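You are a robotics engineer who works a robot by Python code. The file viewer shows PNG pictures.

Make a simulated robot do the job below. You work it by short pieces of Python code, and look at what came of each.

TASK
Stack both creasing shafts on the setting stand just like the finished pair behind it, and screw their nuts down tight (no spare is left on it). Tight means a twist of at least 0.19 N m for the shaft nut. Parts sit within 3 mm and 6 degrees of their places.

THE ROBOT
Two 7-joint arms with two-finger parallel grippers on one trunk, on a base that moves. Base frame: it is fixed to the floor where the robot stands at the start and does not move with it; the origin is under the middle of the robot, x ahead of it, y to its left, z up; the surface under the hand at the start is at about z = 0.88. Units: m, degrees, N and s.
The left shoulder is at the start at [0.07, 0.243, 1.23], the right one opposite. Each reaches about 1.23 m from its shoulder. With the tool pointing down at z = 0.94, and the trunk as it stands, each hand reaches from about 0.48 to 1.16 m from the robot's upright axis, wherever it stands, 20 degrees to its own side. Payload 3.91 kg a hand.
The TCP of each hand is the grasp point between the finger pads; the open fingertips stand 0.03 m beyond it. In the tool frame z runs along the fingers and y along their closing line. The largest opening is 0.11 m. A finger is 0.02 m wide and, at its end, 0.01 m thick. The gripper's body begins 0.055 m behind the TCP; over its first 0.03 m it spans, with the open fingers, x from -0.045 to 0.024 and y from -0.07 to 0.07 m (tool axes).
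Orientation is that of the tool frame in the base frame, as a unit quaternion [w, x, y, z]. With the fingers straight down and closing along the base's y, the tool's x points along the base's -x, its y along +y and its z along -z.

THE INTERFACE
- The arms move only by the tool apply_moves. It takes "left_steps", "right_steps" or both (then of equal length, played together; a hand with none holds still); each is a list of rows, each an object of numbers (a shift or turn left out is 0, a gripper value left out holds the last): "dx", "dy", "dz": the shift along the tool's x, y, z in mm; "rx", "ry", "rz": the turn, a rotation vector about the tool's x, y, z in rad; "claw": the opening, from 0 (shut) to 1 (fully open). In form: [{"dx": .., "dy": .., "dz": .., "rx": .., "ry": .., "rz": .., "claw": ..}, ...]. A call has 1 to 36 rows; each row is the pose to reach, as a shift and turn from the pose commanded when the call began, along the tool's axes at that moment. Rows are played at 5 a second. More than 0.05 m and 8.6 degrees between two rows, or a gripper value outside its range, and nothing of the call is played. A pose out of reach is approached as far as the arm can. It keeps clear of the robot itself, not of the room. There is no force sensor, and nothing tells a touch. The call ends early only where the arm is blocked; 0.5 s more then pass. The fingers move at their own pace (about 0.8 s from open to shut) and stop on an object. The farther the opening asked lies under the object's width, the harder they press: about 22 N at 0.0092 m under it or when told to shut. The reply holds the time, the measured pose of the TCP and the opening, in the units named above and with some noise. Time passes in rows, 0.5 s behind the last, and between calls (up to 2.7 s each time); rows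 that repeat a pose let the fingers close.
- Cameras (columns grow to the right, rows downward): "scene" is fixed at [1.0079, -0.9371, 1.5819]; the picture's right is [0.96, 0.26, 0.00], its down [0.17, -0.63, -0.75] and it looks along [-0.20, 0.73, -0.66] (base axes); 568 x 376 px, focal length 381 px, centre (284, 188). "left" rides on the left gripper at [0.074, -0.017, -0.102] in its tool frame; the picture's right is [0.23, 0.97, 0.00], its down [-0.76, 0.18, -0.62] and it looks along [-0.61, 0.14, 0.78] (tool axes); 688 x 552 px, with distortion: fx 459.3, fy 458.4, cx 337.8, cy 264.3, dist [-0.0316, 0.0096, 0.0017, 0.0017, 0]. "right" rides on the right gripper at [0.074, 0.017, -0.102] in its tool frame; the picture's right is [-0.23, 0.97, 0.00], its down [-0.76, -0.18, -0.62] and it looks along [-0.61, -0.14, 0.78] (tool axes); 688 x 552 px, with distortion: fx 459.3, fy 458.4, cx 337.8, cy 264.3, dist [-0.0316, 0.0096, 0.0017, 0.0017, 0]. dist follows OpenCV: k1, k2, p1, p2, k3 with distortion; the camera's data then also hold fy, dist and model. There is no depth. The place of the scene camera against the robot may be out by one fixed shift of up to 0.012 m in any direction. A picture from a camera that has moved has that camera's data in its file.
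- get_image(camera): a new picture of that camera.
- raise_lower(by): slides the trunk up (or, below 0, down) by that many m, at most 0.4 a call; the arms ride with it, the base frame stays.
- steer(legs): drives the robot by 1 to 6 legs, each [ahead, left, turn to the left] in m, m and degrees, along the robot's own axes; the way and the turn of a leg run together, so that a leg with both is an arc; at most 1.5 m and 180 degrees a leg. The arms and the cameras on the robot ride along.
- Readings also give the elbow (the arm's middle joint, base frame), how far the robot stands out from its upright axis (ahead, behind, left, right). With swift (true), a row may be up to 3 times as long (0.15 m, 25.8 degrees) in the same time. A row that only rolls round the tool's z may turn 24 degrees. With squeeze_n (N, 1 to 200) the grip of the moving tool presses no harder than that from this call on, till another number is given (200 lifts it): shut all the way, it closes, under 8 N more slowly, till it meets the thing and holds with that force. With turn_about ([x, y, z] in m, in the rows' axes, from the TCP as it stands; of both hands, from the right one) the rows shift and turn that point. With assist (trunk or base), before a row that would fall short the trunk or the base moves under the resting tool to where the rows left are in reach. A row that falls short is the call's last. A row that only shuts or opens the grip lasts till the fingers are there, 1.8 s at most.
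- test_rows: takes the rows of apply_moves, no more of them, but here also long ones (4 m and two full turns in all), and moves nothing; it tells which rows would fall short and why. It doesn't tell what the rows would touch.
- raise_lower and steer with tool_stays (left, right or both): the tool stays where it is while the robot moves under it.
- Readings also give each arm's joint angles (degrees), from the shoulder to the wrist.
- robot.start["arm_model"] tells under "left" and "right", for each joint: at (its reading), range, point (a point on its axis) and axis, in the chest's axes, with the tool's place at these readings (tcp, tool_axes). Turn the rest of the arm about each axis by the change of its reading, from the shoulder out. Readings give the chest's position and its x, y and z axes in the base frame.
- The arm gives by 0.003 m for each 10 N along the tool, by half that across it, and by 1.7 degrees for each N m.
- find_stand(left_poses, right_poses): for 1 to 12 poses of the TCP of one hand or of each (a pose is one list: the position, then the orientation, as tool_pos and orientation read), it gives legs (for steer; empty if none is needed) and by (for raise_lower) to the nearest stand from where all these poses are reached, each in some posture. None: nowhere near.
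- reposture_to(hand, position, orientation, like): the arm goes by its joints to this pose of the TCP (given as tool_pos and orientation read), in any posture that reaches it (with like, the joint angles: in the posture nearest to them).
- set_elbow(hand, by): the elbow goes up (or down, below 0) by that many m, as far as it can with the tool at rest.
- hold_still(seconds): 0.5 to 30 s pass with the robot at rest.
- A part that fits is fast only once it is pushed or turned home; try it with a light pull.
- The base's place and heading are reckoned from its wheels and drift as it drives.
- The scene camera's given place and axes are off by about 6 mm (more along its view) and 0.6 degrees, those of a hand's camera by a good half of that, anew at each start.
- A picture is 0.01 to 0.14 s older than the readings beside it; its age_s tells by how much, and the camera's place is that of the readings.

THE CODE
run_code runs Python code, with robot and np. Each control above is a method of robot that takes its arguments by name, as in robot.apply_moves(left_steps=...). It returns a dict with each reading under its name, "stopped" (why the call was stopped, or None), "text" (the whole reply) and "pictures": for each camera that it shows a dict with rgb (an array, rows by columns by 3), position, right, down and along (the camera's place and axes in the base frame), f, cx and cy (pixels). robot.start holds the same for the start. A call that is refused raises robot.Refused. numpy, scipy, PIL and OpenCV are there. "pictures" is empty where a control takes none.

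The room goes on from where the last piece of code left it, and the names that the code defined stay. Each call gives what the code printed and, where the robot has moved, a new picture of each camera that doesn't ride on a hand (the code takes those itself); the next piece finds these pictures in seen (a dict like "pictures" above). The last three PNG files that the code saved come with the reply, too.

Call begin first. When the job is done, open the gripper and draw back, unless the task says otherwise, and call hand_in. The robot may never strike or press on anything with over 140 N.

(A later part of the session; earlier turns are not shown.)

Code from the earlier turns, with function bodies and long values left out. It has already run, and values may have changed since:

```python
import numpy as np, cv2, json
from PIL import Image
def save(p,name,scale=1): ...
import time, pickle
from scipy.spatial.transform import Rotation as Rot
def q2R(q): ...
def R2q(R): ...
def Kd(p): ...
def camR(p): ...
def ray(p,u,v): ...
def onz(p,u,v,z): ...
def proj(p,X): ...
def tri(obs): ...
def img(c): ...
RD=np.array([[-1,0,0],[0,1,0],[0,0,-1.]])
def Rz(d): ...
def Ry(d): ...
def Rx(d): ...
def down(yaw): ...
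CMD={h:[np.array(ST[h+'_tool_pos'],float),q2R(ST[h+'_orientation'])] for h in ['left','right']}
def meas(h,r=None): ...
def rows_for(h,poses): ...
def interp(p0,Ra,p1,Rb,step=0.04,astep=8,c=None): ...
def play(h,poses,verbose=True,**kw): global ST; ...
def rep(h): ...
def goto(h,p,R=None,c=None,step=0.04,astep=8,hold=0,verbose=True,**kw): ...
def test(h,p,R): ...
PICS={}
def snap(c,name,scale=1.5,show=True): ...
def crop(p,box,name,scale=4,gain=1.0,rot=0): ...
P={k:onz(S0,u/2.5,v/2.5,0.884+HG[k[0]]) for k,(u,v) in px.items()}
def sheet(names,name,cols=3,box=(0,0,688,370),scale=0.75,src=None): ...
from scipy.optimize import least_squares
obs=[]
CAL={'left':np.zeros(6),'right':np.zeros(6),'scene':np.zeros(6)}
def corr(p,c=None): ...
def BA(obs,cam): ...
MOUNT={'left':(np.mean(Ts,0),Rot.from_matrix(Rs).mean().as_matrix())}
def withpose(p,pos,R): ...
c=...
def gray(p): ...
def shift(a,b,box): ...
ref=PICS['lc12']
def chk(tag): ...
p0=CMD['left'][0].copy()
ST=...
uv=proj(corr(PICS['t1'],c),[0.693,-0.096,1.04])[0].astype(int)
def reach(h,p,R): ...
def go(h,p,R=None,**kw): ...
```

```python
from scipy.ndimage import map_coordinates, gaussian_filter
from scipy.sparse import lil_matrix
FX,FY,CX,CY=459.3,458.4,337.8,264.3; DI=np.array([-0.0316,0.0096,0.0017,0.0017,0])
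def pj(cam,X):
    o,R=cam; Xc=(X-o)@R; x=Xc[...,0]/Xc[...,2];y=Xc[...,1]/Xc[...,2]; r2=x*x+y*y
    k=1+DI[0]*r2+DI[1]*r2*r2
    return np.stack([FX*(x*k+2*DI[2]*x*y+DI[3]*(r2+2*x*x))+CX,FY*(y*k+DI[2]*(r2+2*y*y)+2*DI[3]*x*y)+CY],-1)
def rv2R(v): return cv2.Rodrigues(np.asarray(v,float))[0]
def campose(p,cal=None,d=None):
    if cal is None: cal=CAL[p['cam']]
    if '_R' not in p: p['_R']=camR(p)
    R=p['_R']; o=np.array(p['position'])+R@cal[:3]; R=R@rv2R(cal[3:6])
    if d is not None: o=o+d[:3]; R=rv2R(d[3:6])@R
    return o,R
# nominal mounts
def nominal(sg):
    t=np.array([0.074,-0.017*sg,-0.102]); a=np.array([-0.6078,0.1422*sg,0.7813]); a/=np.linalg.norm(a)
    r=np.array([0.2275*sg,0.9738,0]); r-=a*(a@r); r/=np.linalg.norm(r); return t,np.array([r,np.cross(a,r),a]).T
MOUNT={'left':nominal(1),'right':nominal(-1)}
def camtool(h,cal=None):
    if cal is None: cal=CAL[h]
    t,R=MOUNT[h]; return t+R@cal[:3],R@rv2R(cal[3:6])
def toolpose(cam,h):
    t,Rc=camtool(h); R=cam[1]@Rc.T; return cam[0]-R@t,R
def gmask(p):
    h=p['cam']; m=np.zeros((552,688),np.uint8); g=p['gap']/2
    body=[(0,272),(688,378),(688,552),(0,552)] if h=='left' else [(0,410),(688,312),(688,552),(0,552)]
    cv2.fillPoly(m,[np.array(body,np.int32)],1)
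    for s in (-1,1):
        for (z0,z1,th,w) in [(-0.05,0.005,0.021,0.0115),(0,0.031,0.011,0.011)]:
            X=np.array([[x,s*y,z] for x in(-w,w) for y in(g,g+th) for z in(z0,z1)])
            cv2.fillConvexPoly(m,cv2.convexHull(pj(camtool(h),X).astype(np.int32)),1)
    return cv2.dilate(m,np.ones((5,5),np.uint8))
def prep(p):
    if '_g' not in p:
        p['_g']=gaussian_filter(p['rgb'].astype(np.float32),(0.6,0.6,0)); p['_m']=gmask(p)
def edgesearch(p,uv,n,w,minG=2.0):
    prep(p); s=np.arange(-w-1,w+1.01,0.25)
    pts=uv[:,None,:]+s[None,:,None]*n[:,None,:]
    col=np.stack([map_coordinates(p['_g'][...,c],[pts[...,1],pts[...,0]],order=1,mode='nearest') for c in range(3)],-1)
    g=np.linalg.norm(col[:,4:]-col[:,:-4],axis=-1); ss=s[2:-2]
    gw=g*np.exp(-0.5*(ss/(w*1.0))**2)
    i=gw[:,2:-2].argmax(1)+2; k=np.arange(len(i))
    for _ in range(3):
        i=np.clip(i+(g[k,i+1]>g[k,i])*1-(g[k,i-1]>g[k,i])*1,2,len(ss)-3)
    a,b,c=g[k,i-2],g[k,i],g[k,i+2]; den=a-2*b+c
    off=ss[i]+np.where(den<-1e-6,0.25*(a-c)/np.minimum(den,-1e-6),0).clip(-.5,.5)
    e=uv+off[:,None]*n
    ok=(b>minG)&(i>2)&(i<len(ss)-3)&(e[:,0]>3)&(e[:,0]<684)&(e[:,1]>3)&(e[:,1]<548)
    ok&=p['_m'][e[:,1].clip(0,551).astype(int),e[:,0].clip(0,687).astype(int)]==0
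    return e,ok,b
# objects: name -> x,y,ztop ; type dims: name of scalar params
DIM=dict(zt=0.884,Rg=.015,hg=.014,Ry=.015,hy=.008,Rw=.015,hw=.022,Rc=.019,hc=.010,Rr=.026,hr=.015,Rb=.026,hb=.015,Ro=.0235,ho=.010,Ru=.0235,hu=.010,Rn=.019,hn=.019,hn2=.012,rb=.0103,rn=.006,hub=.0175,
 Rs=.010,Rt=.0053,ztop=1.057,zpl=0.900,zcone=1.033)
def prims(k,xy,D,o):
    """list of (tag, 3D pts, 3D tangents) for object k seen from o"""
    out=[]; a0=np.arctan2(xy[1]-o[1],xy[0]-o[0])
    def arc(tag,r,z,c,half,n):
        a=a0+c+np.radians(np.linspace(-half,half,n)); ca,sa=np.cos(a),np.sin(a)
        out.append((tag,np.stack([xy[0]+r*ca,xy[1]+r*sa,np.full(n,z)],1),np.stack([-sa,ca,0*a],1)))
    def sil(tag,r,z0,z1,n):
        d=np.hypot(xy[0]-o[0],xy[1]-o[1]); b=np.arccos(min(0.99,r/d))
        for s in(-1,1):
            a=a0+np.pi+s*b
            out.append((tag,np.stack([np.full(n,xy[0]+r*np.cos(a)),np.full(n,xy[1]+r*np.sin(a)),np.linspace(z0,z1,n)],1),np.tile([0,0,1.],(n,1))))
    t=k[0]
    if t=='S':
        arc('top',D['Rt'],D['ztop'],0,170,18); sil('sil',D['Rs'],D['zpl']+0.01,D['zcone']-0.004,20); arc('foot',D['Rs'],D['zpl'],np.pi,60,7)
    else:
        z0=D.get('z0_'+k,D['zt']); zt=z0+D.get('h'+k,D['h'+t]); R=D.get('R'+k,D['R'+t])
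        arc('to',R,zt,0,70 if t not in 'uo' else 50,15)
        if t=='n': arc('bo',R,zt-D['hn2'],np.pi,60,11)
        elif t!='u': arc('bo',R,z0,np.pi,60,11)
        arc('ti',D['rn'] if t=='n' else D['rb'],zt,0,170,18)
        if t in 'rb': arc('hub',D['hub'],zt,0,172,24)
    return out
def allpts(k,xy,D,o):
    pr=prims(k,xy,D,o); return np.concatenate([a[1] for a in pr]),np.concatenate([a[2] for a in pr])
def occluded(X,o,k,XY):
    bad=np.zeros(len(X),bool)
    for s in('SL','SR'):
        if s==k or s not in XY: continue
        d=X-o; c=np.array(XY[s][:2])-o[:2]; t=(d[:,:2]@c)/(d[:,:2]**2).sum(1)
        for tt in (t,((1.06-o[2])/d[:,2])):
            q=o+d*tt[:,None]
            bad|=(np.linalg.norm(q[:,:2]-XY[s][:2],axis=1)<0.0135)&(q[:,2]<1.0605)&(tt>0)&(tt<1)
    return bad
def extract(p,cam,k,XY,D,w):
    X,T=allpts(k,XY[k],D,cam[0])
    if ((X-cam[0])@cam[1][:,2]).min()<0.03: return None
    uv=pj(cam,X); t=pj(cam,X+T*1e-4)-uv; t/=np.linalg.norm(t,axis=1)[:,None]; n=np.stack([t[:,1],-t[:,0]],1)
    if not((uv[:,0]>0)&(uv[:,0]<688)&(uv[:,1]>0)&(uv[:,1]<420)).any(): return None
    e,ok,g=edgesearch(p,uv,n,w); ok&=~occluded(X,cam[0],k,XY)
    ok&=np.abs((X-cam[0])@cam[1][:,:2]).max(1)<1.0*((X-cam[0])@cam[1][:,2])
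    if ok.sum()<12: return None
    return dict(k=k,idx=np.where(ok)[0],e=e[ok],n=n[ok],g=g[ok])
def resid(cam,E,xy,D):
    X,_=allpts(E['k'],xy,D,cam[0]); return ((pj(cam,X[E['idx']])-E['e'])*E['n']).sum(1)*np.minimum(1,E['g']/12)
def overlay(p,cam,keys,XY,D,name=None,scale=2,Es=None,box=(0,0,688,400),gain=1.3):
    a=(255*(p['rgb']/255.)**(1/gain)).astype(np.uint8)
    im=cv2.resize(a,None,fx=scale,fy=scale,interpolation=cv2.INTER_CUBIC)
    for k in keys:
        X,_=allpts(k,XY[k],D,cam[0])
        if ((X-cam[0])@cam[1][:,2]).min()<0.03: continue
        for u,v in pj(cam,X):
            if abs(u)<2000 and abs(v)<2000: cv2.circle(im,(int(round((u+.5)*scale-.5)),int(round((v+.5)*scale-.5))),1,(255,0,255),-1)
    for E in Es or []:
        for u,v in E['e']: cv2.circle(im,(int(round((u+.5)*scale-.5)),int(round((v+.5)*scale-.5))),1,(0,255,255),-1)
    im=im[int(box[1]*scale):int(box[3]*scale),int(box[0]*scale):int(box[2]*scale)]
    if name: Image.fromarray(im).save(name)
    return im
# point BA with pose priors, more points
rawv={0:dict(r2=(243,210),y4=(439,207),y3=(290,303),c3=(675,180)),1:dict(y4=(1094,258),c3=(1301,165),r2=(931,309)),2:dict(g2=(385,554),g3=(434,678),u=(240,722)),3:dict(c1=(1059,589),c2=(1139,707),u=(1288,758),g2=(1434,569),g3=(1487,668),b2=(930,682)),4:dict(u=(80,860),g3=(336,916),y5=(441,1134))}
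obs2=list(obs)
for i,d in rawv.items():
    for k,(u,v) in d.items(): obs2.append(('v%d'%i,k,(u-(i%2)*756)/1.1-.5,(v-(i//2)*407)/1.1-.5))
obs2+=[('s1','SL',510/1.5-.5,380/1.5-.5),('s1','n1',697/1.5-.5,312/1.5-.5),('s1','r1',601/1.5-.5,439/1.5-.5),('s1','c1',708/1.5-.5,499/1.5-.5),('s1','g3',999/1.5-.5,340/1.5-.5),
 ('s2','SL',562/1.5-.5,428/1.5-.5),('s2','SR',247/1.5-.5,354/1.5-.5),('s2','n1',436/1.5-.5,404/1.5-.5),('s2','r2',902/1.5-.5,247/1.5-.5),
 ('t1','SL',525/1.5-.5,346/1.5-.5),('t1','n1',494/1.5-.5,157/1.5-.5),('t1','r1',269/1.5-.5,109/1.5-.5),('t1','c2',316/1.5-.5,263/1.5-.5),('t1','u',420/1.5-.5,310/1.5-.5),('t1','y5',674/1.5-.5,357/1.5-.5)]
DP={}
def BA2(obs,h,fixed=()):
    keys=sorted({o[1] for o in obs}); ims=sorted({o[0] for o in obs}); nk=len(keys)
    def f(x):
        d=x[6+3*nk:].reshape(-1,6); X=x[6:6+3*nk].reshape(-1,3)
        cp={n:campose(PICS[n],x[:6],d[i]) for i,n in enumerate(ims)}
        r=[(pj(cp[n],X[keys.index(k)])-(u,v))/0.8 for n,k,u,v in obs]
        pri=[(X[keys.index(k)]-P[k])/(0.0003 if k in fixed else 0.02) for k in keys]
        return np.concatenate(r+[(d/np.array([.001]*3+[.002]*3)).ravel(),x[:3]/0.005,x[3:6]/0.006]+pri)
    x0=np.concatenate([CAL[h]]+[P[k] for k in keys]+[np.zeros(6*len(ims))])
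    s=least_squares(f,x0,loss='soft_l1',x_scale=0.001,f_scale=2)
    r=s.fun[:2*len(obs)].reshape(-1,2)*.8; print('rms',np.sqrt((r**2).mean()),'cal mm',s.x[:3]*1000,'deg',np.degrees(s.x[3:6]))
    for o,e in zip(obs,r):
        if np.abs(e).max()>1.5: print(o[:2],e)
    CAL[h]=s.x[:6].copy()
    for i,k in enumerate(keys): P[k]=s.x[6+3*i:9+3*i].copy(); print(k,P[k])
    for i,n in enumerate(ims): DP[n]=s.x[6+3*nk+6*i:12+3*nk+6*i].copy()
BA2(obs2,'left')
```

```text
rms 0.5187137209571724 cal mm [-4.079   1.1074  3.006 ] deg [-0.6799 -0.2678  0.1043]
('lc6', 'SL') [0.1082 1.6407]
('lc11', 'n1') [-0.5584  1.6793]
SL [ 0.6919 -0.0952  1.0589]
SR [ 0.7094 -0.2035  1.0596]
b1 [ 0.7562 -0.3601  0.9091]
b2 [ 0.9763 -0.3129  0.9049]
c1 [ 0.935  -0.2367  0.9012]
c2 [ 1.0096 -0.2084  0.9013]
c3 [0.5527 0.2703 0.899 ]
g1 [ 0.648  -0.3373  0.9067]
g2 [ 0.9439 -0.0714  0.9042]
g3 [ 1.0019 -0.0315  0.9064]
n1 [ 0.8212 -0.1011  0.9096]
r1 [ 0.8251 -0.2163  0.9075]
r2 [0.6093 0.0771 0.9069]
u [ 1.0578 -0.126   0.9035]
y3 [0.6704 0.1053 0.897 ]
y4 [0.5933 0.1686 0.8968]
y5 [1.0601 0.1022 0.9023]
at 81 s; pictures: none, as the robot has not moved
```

```python
XY={k:np.array(P[k][:2]) for k in P}
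DIM.update(zt=0.890,zpl=0.906,ztop=1.059,zcone=1.035)
HID={}  # image -> set of objects not to use
def EBA(ims,keys,dims,w,cals=('left',),fixxy=(),verbose=True):
    Es={}
    for n in ims:
        cam=campose(PICS[n],None,DP.setdefault(n,np.zeros(6)))
        Es[n]=[E for E in (extract(PICS[n],cam,k,XY,DIM,w) for k in keys if k not in HID.get(n,())) if E]
    keys=[k for k in keys if any(E['k']==k for n in ims for E in Es[n]) and k not in fixxy]
    nc=6*len(cals); nk=len(keys); nd=len(dims); ip=nc+2*nk+nd
    D0=np.array([DIM[d] for d in dims])
    def unpack(x):
        D=dict(DIM); D.update(zip(dims,x[nc+2*nk:ip])); xy=dict(XY); xy.update({k:x[nc+2*i:nc+2*i+2] for i,k in enumerate(keys)})
        cl=dict(CAL); cl.update({h:x[6*i:6*i+6] for i,h in enumerate(cals)})
        return cl,xy,D,x[ip:].reshape(-1,6)
    def rob(r,s=0.5): return np.sign(r)*np.sqrt(np.log1p((r/s)**2))*0.6
    def f(x,raw=False):
        cl,xy,D,d=unpack(x); out=[]
        for i,n in enumerate(ims):
            cam=campose(PICS[n],cl[PICS[n]['cam']],d[i])
            out+=[resid(cam,E,xy[E['k']],D) for E in Es[n]]
        r=np.concatenate(out)
        if raw: return r
        return np.concatenate([rob(r),(d/np.array([.001]*3+[.002]*3)).ravel(),x[:nc]/0.005,(x[nc+2*nk:ip]-D0)/0.003])
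    x0=np.concatenate([CAL[h] for h in cals]+[XY[k] for k in keys]+[D0]+[DP[n] for n in ims])
    m=len(f(x0)); J=lil_matrix((m,len(x0)),dtype=int); r0=0
    for i,n in enumerate(ims):
        for E in Es[n]:
            s=slice(r0,r0+len(E['idx'])); r0+=len(E['idx'])
            J[s,:nc]=1; J[s,nc+2*nk:ip]=1; J[s,ip+6*i:ip+6*i+6]=1
            if E['k'] in keys: j=keys.index(E['k']); J[s,nc+2*j:nc+2*j+2]=1
    for j in range(6*len(ims)): J[r0+j,ip+j]=1
    r0+=6*len(ims)
    for j in range(nc): J[r0+j,j]=1
    for j in range(nd): J[r0+nc+j,nc+2*nk+j]=1
    from scipy.optimize._numdiff import approx_derivative, group_columns
    J=J.tocsr(); groups=group_columns(J)
    jac=lambda x: approx_derivative(f,x,method='2-point',abs_step=1e-6,sparsity=(J,groups)).toarray()
    s=least_squares(f,x0,jac=jac,x_scale=0.001,max_nfev=15)
    cl,xy,D,d=unpack(s.x)
    CAL.update({h:cl[h].copy() for h in cals}); XY.update({k:xy[k].copy() for k in keys}); DIM.update(D)
    for i,n in enumerate(ims): DP[n]=d[i].copy()
    r=f(s.x,True)
    if verbose:
        print('n',len(r),'med',np.median(np.abs(r)),'rms',np.sqrt((r**2).mean()),'pose sd',d.std(0)*[1000,1000,1000,57.3,57.3,57.3])
        for h in cals: print(h,CAL[h][:3]*1000,np.degrees(CAL[h][3:]),'cam in tool',camtool(h)[0]*1000)
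        print({k:round(float(DIM[k])*1000,2) for k in dims})
    return Es
LIM=['lc%d'%i for i in range(13)]+['v%d'%i for i in range(5)]+['s1','s2','t1']
LK=['SL','SR','b1','b2','c1','c2','c3','g1','g2','g3','n1','r1','r2','u','y3','y4','y5']
dims=['zt','Rg','hg','Ry','hy','Rc','hc','Rr','hr','Rb','hb','Ru','hu','Rn','hn','hn2','rb','rn','hub','Rs','Rt','ztop','zpl']
t0=time.time()
for w in (4,3): Es=EBA(LIM,LK,dims,w); print(time.time()-t0)
for i,n in enumerate(['v0','lc1']): overlay(PICS[n],campose(PICS[n],None,DP[n]),LK,XY,DIM,'o%d.png'%i,2.2,Es[n])
```

```text
n 4849 med 0.23595714618843075 rms 2.0089475700091866 pose sd [0.5409 0.5276 0.5439 0.0527 0.0509 0.0374]
left [-4.2662  1.553   3.5787] [-0.3944 -0.2168  0.0076] cam in tool [  69.6724  -20.3693 -100.1728]
{'zt': 892.21, 'Rg': 16.16, 'hg': 8.85, 'Ry': 16.41, 'hy': 4.5, 'Rc': 19.75, 'hc': 10.99, 'Rr': 26.37, 'hr': 14.81, 'Rb': 26.32, 'hb': 14.18, 'Ru': 24.46, 'hu': 3.28, 'Rn': 18.63, 'hn': 16.74, 'hn2': 16.77, 'rb': 10.46, 'rn': 6.35, 'hub': 18.2, 'Rs': 9.96, 'Rt': 4.93, 'ztop': 1059.58, 'zpl': 905.77}
14.094210386276245
n 5193 med 0.1758244336977088 rms 0.7720999244016442 pose sd [0.5763 0.5261 0.4775 0.0434 0.0421 0.041 ]
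left [-4.2047  1.1522  4.0187] [-0.4037 -0.2193  0.0086] cam in tool [ 69.7239 -20.3181 -99.5789]
{'zt': 891.69, 'Rg': 16.37, 'hg': 8.46, 'Ry': 16.17, 'hy': 7.76, 'Rc': 19.92, 'hc': 11.01, 'Rr': 26.38, 'hr': 14.96, 'Rb': 26.21, 'hb': 14.97, 'Ru': 24.67, 'hu': 2.37, 'Rn': 18.71, 'hn': 16.72, 'hn2': 16.76, 'rb': 10.64, 'rn': 6.6, 'hub': 18.55, 'Rs': 9.96, 'Rt': 4.96, 'ztop': 1058.91, 'zpl': 912.72}
24.784062385559082
at 81 s; pictures: o0.png, o1.png
```

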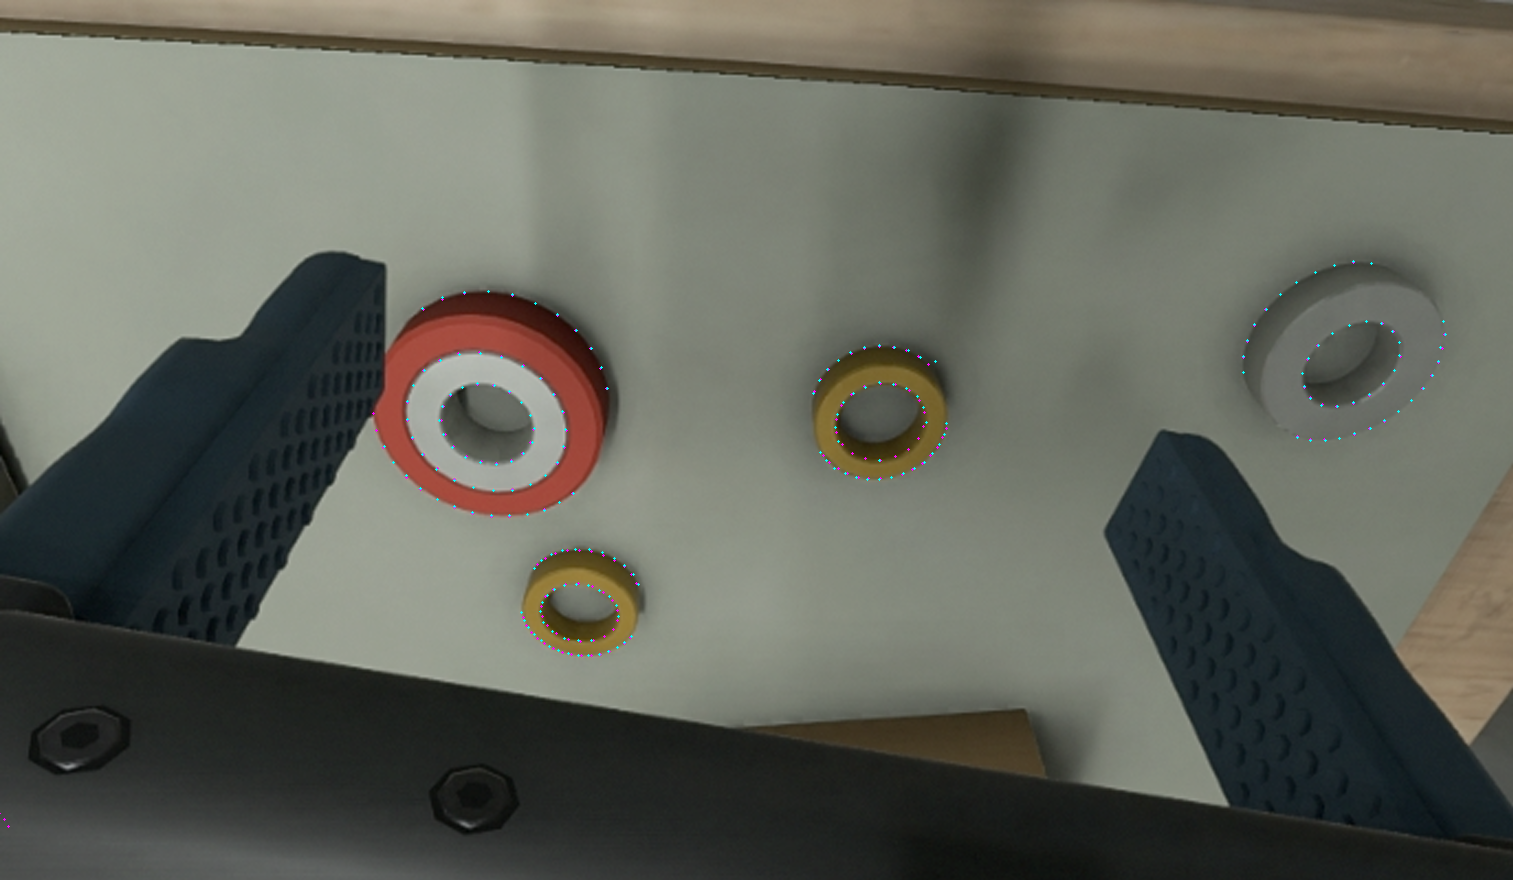

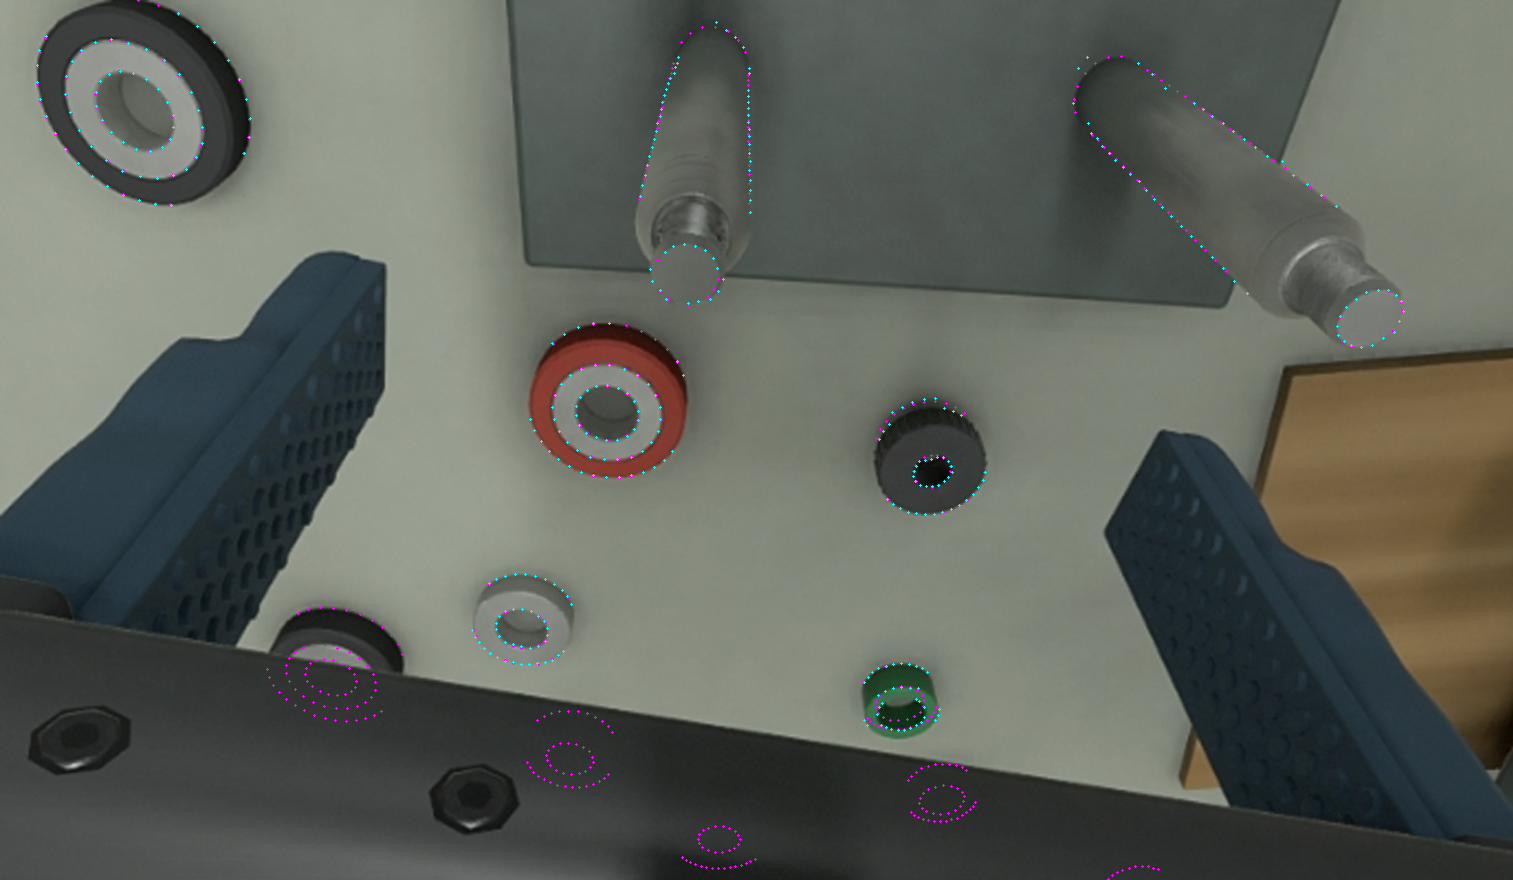

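```python
DIM.update(hg=.0145,Rg=.0155,Ry=.0155,hu=.011,Ru=.024,hn=.018,hn2=.013,zpl=0.909)
for k in ['g1','g2','g3','u','n1']: XY[k]=P[k][:2].copy()
for w in (3,2.5,2): Es=EBA(LIM,LK,dims,w)
crop(PICS['t1'],(140,20,380,230),'z1.png',6,1.6,180)
for i,n in enumerate(['v2','v3']): overlay(PICS[n],campose(PICS[n],None,DP[n]),LK,XY,DIM,'o%d.png'%i,2.2,Es[n])
```

```text
n 5421 med 0.14955141267631228 rms 0.39066318662387306 pose sd [0.5682 0.5574 0.4981 0.0417 0.0441 0.045 ]
left [-4.2443  1.3371  3.9017] [-0.3952 -0.2097 -0.0027] cam in tool [ 69.6453 -20.3405 -99.7857]
{'zt': 891.99, 'Rg': 15.96, 'hg': 14.66, 'Ry': 15.94, 'hy': 8.74, 'Rc': 19.91, 'hc': 10.98, 'Rr': 26.37, 'hr': 14.96, 'Rb': 26.22, 'hb': 14.91, 'Ru': 23.77, 'hu': 10.75, 'Rn': 18.81, 'hn': 16.79, 'hn2': 12.48, 'rb': 10.62, 'rn': 6.62, 'hub': 18.54, 'Rs': 9.96, 'Rt': 4.95, 'ztop': 1059.2, 'zpl': 913.41}
n 5449 med 0.1464991327028638 rms 0.3181177096404434 pose sd [0.5645 0.5707 0.4936 0.0458 0.0442 0.0444]
left [-4.274   1.6555  3.4991] [-0.3932 -0.2002 -0.0122] cam in tool [  69.641   -20.37   -100.2989]
{'zt': 892.53, 'Rg': 15.95, 'hg': 14.68, 'Ry': 15.91, 'hy': 8.83, 'Rc': 19.91, 'hc': 10.98, 'Rr': 26.37, 'hr': 14.97, 'Rb': 26.21, 'hb': 14.9, 'Ru': 23.97, 'hu': 10.59, 'Rn': 18.81, 'hn': 16.75, 'hn2': 12.44, 'rb': 10.62, 'rn': 6.63, 'hub': 18.54, 'Rs': 9.96, 'Rt': 4.95, 'ztop': 1059.72, 'zpl': 913.82}
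n 5448 med 0.14757489352608244 rms 0.29169384841757856 pose sd [0.5655 0.5689 0.4969 0.0478 0.0443 0.0447]
left [-4.2828  1.7701  3.3533] [-0.3922 -0.1969 -0.0161] cam in tool [  69.6404  -20.3789 -100.4843]
{'zt': 892.7, 'Rg': 15.95, 'hg': 14.67, 'Ry': 15.9, 'hy': 8.85, 'Rc': 19.92, 'hc': 10.96, 'Rr': 26.37, 'hr': 14.97, 'Rb': 26.21, 'hb': 14.9, 'Ru': 23.97, 'hu': 10.55, 'Rn': 18.81, 'hn': 16.72, 'hn2': 12.43, 'rb': 10.62, 'rn': 6.62, 'hub': 18.54, 'Rs': 9.96, 'Rt': 4.95, 'ztop': 1059.89, 'zpl': 913.96}
at 81 s; pictures: z1.png, o0.png, o1.png
```

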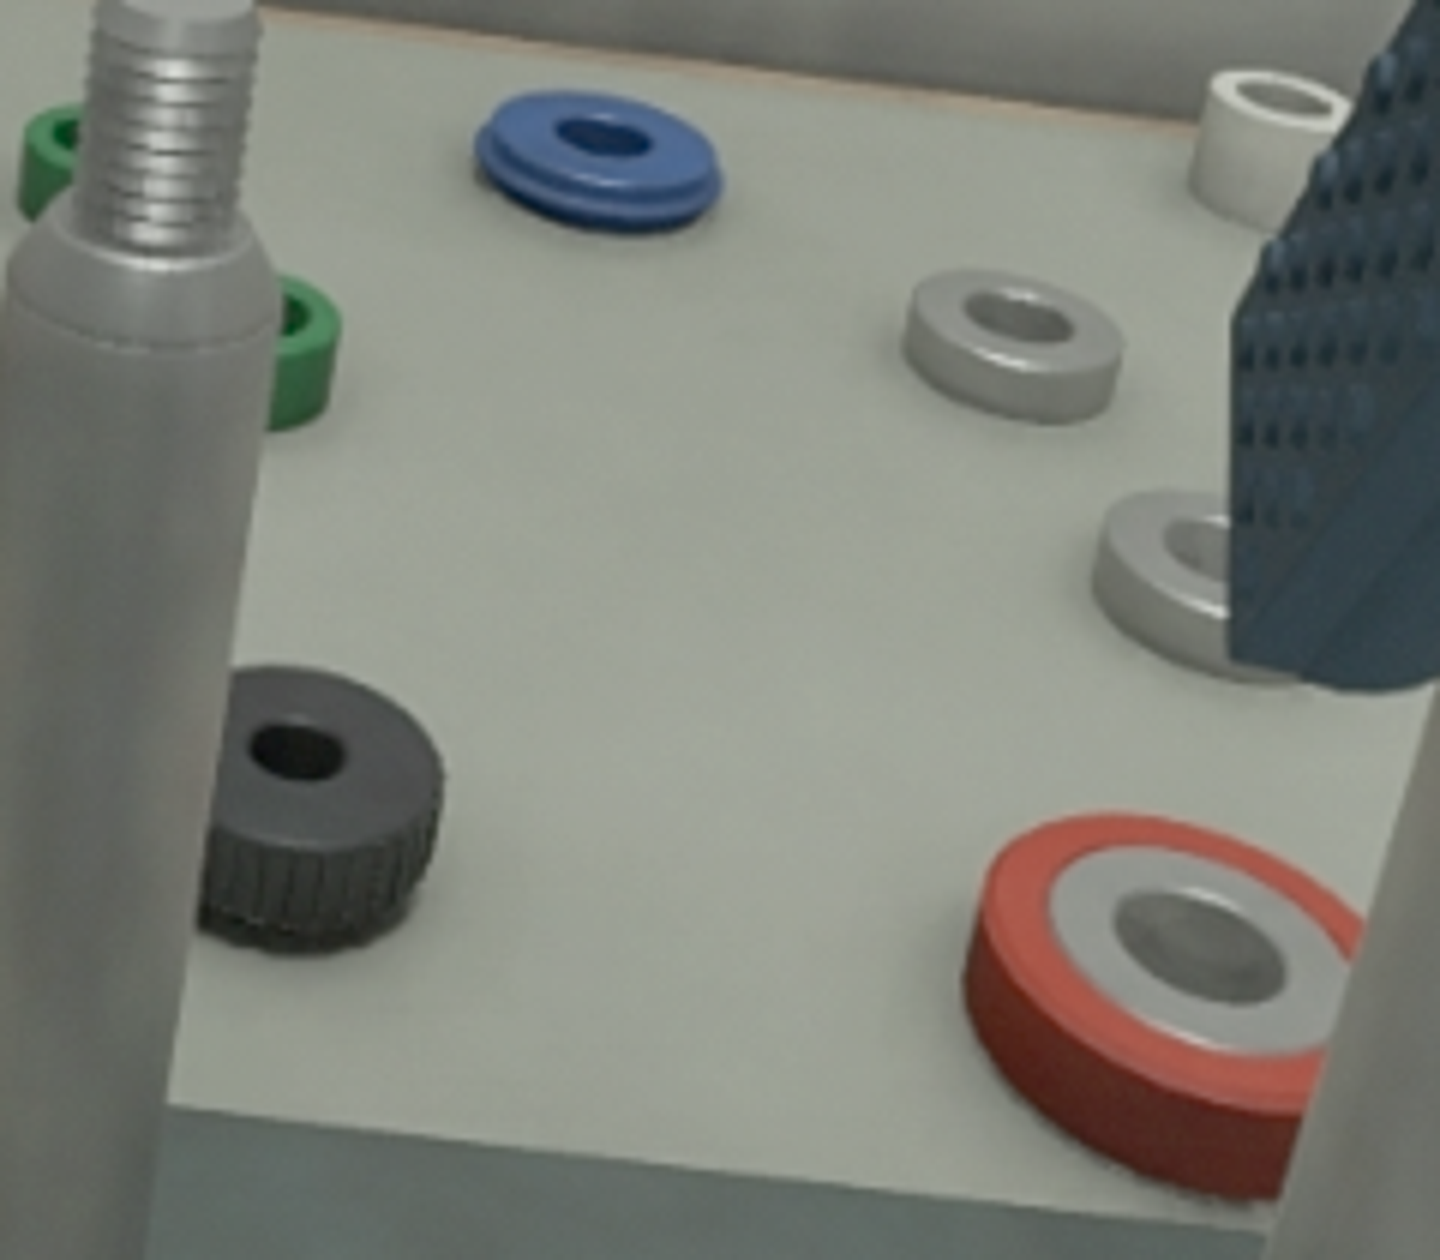

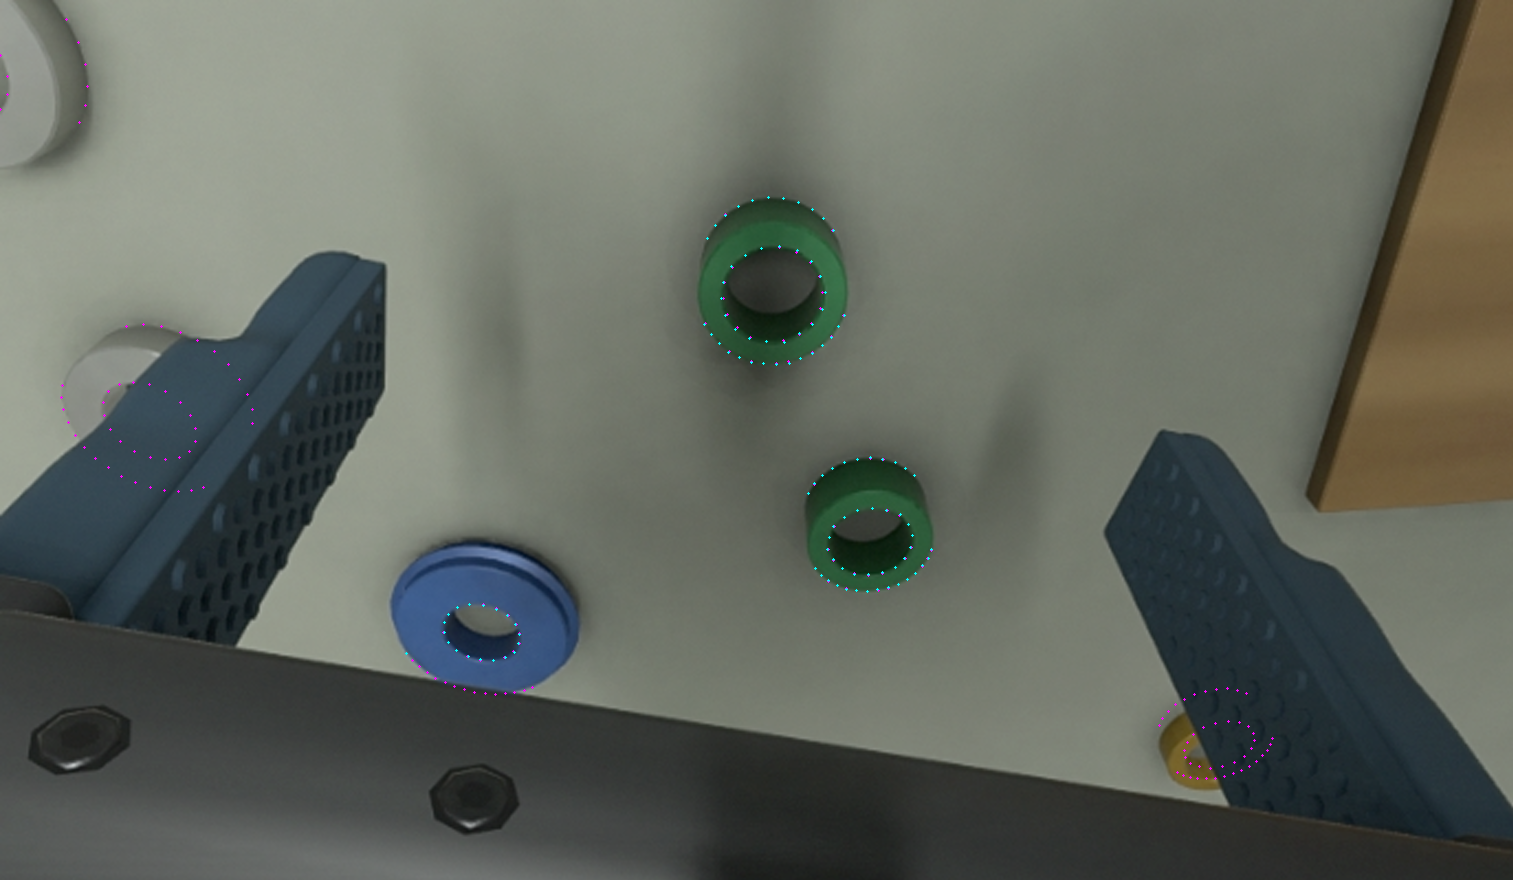

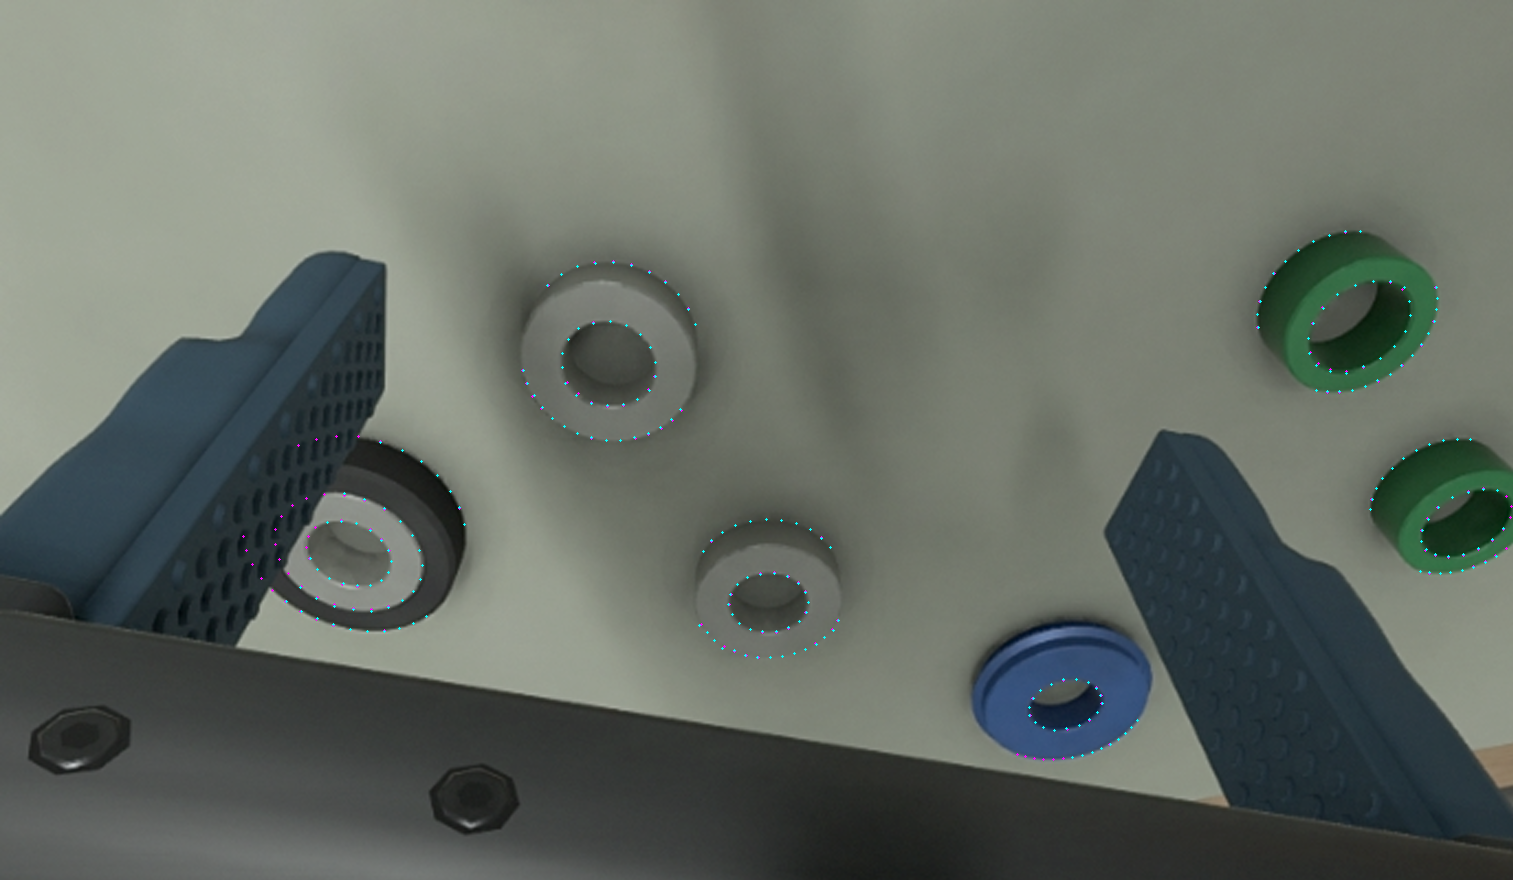

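```python
def rayc(cam,u,v):
    n=cv2.undistortPoints(np.array([[[u,v]]],float),np.array([[FX,0,CX],[0,FY,CY],[0,0,1]]),DI)[0,0]
    r=cam[1]@np.array([n[0],n[1],1.]); return r/np.linalg.norm(r)
def hit(cam,u,v,ax,val):
    r=rayc(cam,u,v); return cam[0]+r*(val-cam[0][ax])/r[ax]
ct=camtool('left')
for (u,v,y) in [(385,263,-1),(385,392,-1),(1162,431,1),(1105,532,1)]: print(hit(ct,(u+.5)/2.2-.5,(v+.5)/2.2-.5,1,y*0.0551)*1000)
go('left',[0.99,-0.02,1.16],verbose=False)
go('left',[0.72,0.25,1.17],down(0))
cal=[([0.70,-0.30,1.14],down(0)),([0.69,-0.17,1.13],down(25)),([0.71,-0.20,1.11],down(0)),([0.72,-0.17,1.14],down(-45)),([0.70,-0.14,1.13],down(-90)),([0.73,-0.12,1.12],down(-135)),
([0.74,-0.14,1.14],down(-180)),([0.72,-0.19,1.14],down(-225)),([0.72,-0.22,1.12],down(-270)),([0.74,-0.14,1.16],Rz(-160)@Ry(15)@RD),([0.69,-0.09,1.11],down(-100)),([0.70,-0.14,1.16],Rz(-60)@Ry(-15)@RD),([0.66,-0.14,1.14],Rz(-20)@Rx(15)@RD),([0.69,-0.10,1.11],down(0)),([0.635,-0.16,1.10],Rz(10)@Ry(-30)@RD)]
for i,(p,R) in enumerate(cal):
    go('right',p,R,hold=3)
    snap('right','rc%d'%i,show=False)
sheet(['rc%d'%i for i in range(len(cal))],'sheet.png')
```

```text
[ 10.5212 -55.1     27.0891]
[ -9.3443 -55.1     27.9646]
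[10.5383 55.1    26.6729]
[-8.1563 55.1    26.7205]
left t 84.8 pos [0.7214 0.2501 1.1739] err mm [1.4 0.1 3.9] rot err [ 0.11 -0.11 -0.11] gap 0.1102 q [114.3, 52.1, -105.6, 110.7, 104.6, -88.2, 56.2]
right t 87.4 pos [ 0.6967 -0.3043  1.141 ] err mm [-3.3 -4.3  1. ] rot err [0.   0.23 0.  ] gap 0.11 q [83.5, 57.9, -69.4, 114.2, -87.3, 104.9, -123.9]
right t 89.3 pos [ 0.6903 -0.1705  1.131 ] err mm [ 0.3 -0.5  1. ] rot err [-0.16  0.2  -0.18] gap 0.11 q [86.7, 46.7, -75.1, 115.5, -87.1, 102.3, -136.0]
right t 90.8 pos [ 0.7116 -0.2012  1.1109] err mm [ 1.6 -1.2  0.9] rot err [-0.23  0.23 -0.11] gap 0.11 q [85.2, 48.8, -75.6, 113.3, -89.0, 101.3, -115.7]
right t 92.9 pos [ 0.7191 -0.1688  1.1436] err mm [-0.9  1.2  3.6] rot err [-0.27  0.24 -0.03] gap 0.11 q [87.1, 44.9, -74.9, 111.1, -87.6, 103.1, -68.8]
right t 94.8 pos [ 0.6995 -0.1391  1.1325] err mm [-0.5  0.9  2.5] rot err [-0.08  0.24 -0.08] gap 0.11 q [86.3, 43.1, -75.1, 113.6, -87.9, 102.3, -19.6]
right t 96.7 pos [ 0.7285 -0.1206  1.1227] err mm [-1.5 -0.6  2.7] rot err [-0.04  0.11  0.28] gap 0.11 q [87.0, 40.2, -76.8, 109.2, -88.9, 101.3, 23.6]
right t 98.8 pos [ 0.7391 -0.1389  1.1419] err mm [-0.9  1.1  1.9] rot err [-0.11  0.11  0.23] gap 0.11 q [88.7, 41.3, -76.7, 107.9, -87.6, 102.0, 66.4]
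right t 100.7 pos [ 0.7196 -0.1887  1.1415] err mm [-0.4  1.3  1.5] rot err [-0.12  0.3  -0.28] gap 0.11 q [88.2, 47.1, -76.0, 111.4, -86.9, 102.2, 109.7]
right t 102.6 pos [ 0.7183 -0.2192  1.1208] err mm [-1.7  0.8  0.8] rot err [-0.08  0.08 -0.  ] gap 0.11 q [87.8, 50.1, -77.3, 112.0, -87.5, 100.6, 151.8]
right t 106.1 pos [ 0.7399 -0.1375  1.162 ] err mm [-0.1  2.5  2. ] rot err [-0.09  0.29 -0.26] gap 0.11 q [89.8, 44.9, -76.5, 114.1, -96.3, 92.5, 48.4]
right t 108.4 pos [ 0.6898 -0.0891  1.1108] err mm [-0.2  0.9  0.8] rot err [0.01 0.16 0.02] gap 0.11 q [87.8, 39.3, -79.7, 114.0, -88.3, 98.7, -5.3]
right t 110.3 pos [ 0.7007 -0.1386  1.161 ] err mm [0.7 1.4 1. ] rot err [-0.    0.13 -0.18] gap 0.11 q [101.7, 40.9, -91.4, 115.3, -90.6, 102.2, -46.7]
right t 112.2 pos [ 0.6601 -0.1401  1.1401] err mm [ 0.1 -0.1  0.1] rot err [ 0.05 -0.04 -0.1 ] gap 0.11 q [92.3, 51.6, -82.6, 122.0, -84.5, 81.7, -89.0]
right t 113.7 pos [ 0.6891 -0.0985  1.1117] err mm [-0.9  1.5  1.7] rot err [-0.11 -0.    0.11] gap 0.11 q [93.7, 40.8, -87.4, 114.5, -85.8, 93.2, -106.3]
right t 115.4 pos [ 0.6352 -0.1591  1.1036] err mm [0.2 0.9 3.6] rot err [-0.25 -0.27 -0.1 ] gap 0.11 q [92.2, 54.5, -89.2, 135.4, -116.4, 81.5, -107.1]
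at 115 s; pictures: scene, sheet.png
```

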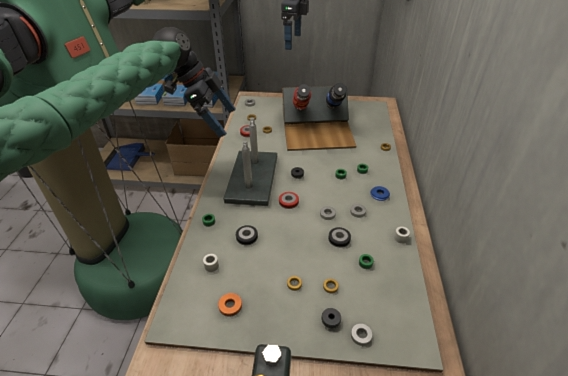

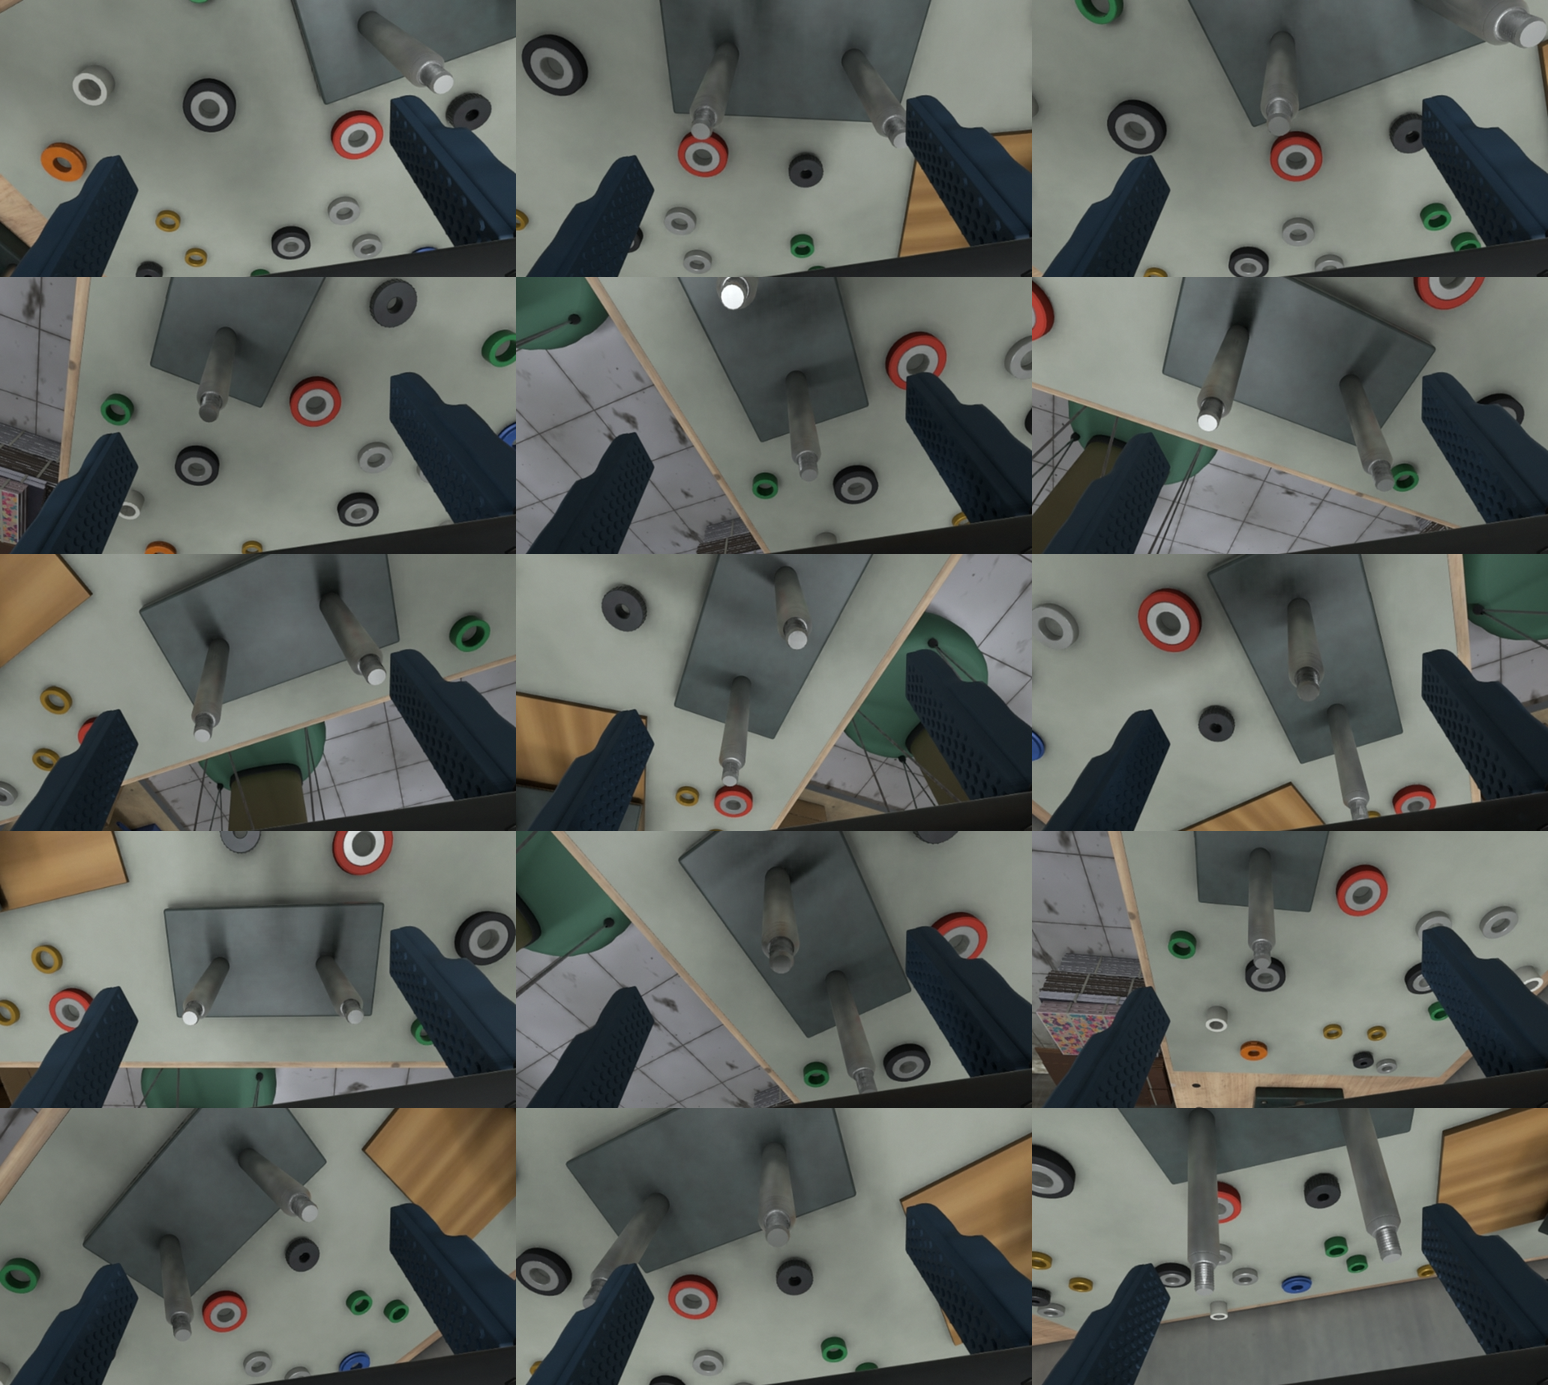

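```python
go('right',[0.62,-0.20,1.14],down(0),verbose=False)
go('right',[0.64,-0.40,1.12],down(0),verbose=False)
for i,(p,R) in enumerate([([0.64,-0.40,1.02],down(0)),([0.74,-0.50,1.01],down(-10)),([0.88,-0.48,1.01],down(0)),([0.96,-0.50,1.01],down(-10)),([0.97,-0.36,1.01],down(10)),([1.02,-0.29,1.01],down(10))]):
    go('right',p,R,hold=2); snap('right','w%d'%i,show=False)
sheet(['w%d'%i for i in range(6)],'sheet.png',cols=2,scale=1.1)
rawr={0:dict(SR=(443,84),r1=(357,137),b1=(208,108),c1=(344,212),b2=(291,246),w1=(89,90),o=(62,163),y1=(168,222),y2=(196,258)),
1:dict(SR=(701,130),n1=(805,173),b1=(548,66),c1=(679,222),g2=(802,249)),
2:dict(SR=(1279,125),SL=(1531,32),r1=(1296,160),b1=(1135,130),c1=(1298,233),g2=(1437,219)),
3:dict(SR=(209,412),r1=(316,405),n1=(395,304),g1=(116,412),b1=(196,468),b2=(358,511)),
4:dict(SL=(732,296),SR=(808,472),g1=(765,489),b1=(856,488)),
5:dict(SL=(1207,423),SR=(1384,483)),
6:dict(SL=(202,735),SR=(376,677),g1=(471,636),y3=(55,701)),
7:dict(SR=(797,639),n1=(622,611),r2=(733,804),y3=(687,797)),
8:dict(SR=(1309,690),r1=(1167,622),n1=(1216,727)),
9:dict(SL=(190,1018),SR=(355,1016),b1=(488,940),y3=(46,959)),
10:dict(SL=(781,963),g1=(817,1078),b1=(907,1066)),
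11:dict(r1=(1362,893),g1=(1182,946),w1=(1216,1024),o=(1253,1053),y1=(1332,1032),y2=(1377,1034),n2=(1363,1061),c4=(1386,1067)),
12:dict(SL=(309,1213),SR=(183,1334),r1=(224,1314),n1=(303,1257),g2=(360,1304)),
13:dict(SL=(778,1234),r1=(693,1300),n1=(794,1280),c1=(708,1364),b1=(542,1274)),
14:dict(n1=(1323,1196),w2=(1219,1316),c2=(1245,1277))}
obsr=[]
for i,d in rawr.items():
    for k,(u,v) in d.items(): obsr.append(('rc%d'%i,k,(u-(i%3)*516)/0.75-.5,(v-(i//3)*277)/0.75-.5))
DIM.update(hw=.024,Rw=.016,ho=.011,Ro=.024)
for k in XY: P[k]=np.array([*XY[k],DIM['ztop'] if k[0]=='S' else DIM['zt']+DIM['h'+k[0]]])
Pold={k:P[k].copy() for k in P}
BA2(obsr,'right',fixed=LK)
```

```text
right t 120.2 pos [ 0.6372 -0.4014  1.0219] err mm [-2.8 -1.4  1.9] rot err [-0.11 -0.   -0.  ] gap 0.11 q [90.2, 72.5, -93.1, 120.8, -91.9, 87.3, -131.7]
right t 121.8 pos [ 0.738  -0.5011  1.0148] err mm [-2.  -1.1  4.8] rot err [-0.09  0.24  0.02] gap 0.11 q [90.2, 70.0, -93.5, 102.8, -91.0, 86.7, -137.3]
right t 123.5 pos [ 0.878  -0.4786  1.0143] err mm [-2.   1.4  4.3] rot err [-0.   -0.   -0.11] gap 0.11 q [89.0, 55.8, -92.0, 82.5, -90.5, 86.8, -153.1]
right t 124.9 pos [ 0.9575 -0.4993  1.0132] err mm [-2.5  0.7  3.2] rot err [ 0.02  0.23 -0.33] gap 0.11 q [88.5, 47.7, -91.0, 65.8, -90.1, 87.3, -151.8]
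right t 127.2 pos [ 0.9672 -0.3595  1.0133] err mm [-2.8  0.5  3.3] rot err [-0.12  0.1  -0.02] gap 0.11 q [89.7, 41.1, -92.9, 70.3, -89.5, 86.8, -160.7]
right t 128.7 pos [ 1.0193 -0.2874  1.0097] err mm [-0.7  2.6 -0.3] rot err [-0.25  0.21  0.1 ] gap 0.11 q [89.2, 31.4, -92.4, 59.8, -89.5, 87.0, -161.5]
rms 0.553656851287233 cal mm [-0.7525 -1.4965  4.8198] deg [-0.3486  0.446  -0.3026]
('rc1', 'b1') [2.1371 0.4287]
SL [ 0.6918 -0.0951  1.06  ]
SR [ 0.71   -0.2036  1.0597]
b1 [ 0.7575 -0.3622  0.9077]
b2 [ 0.9764 -0.312   0.9075]
c1 [ 0.9344 -0.236   0.9035]
c2 [ 1.0092 -0.2077  0.9036]
c4 [ 1.0526 -0.5461  0.9045]
g1 [ 0.6481 -0.3387  0.9075]
g2 [ 0.9437 -0.0709  0.9074]
n1 [ 0.8221 -0.1007  0.9097]
n2 [ 0.9917 -0.5292  0.9086]
o [ 0.7831 -0.5439  0.9099]
r1 [ 0.8257 -0.2162  0.9077]
r2 [0.6091 0.0779 0.9077]
w1 [ 0.7094 -0.4648  0.9197]
w2 [ 1.1193 -0.2712  0.9209]
y1 [ 0.8993 -0.4622  0.9044]
y2 [ 0.977  -0.45    0.9032]
y3 [0.6678 0.1062 0.9014]
at 129 s; pictures: scene, sheet.png
```

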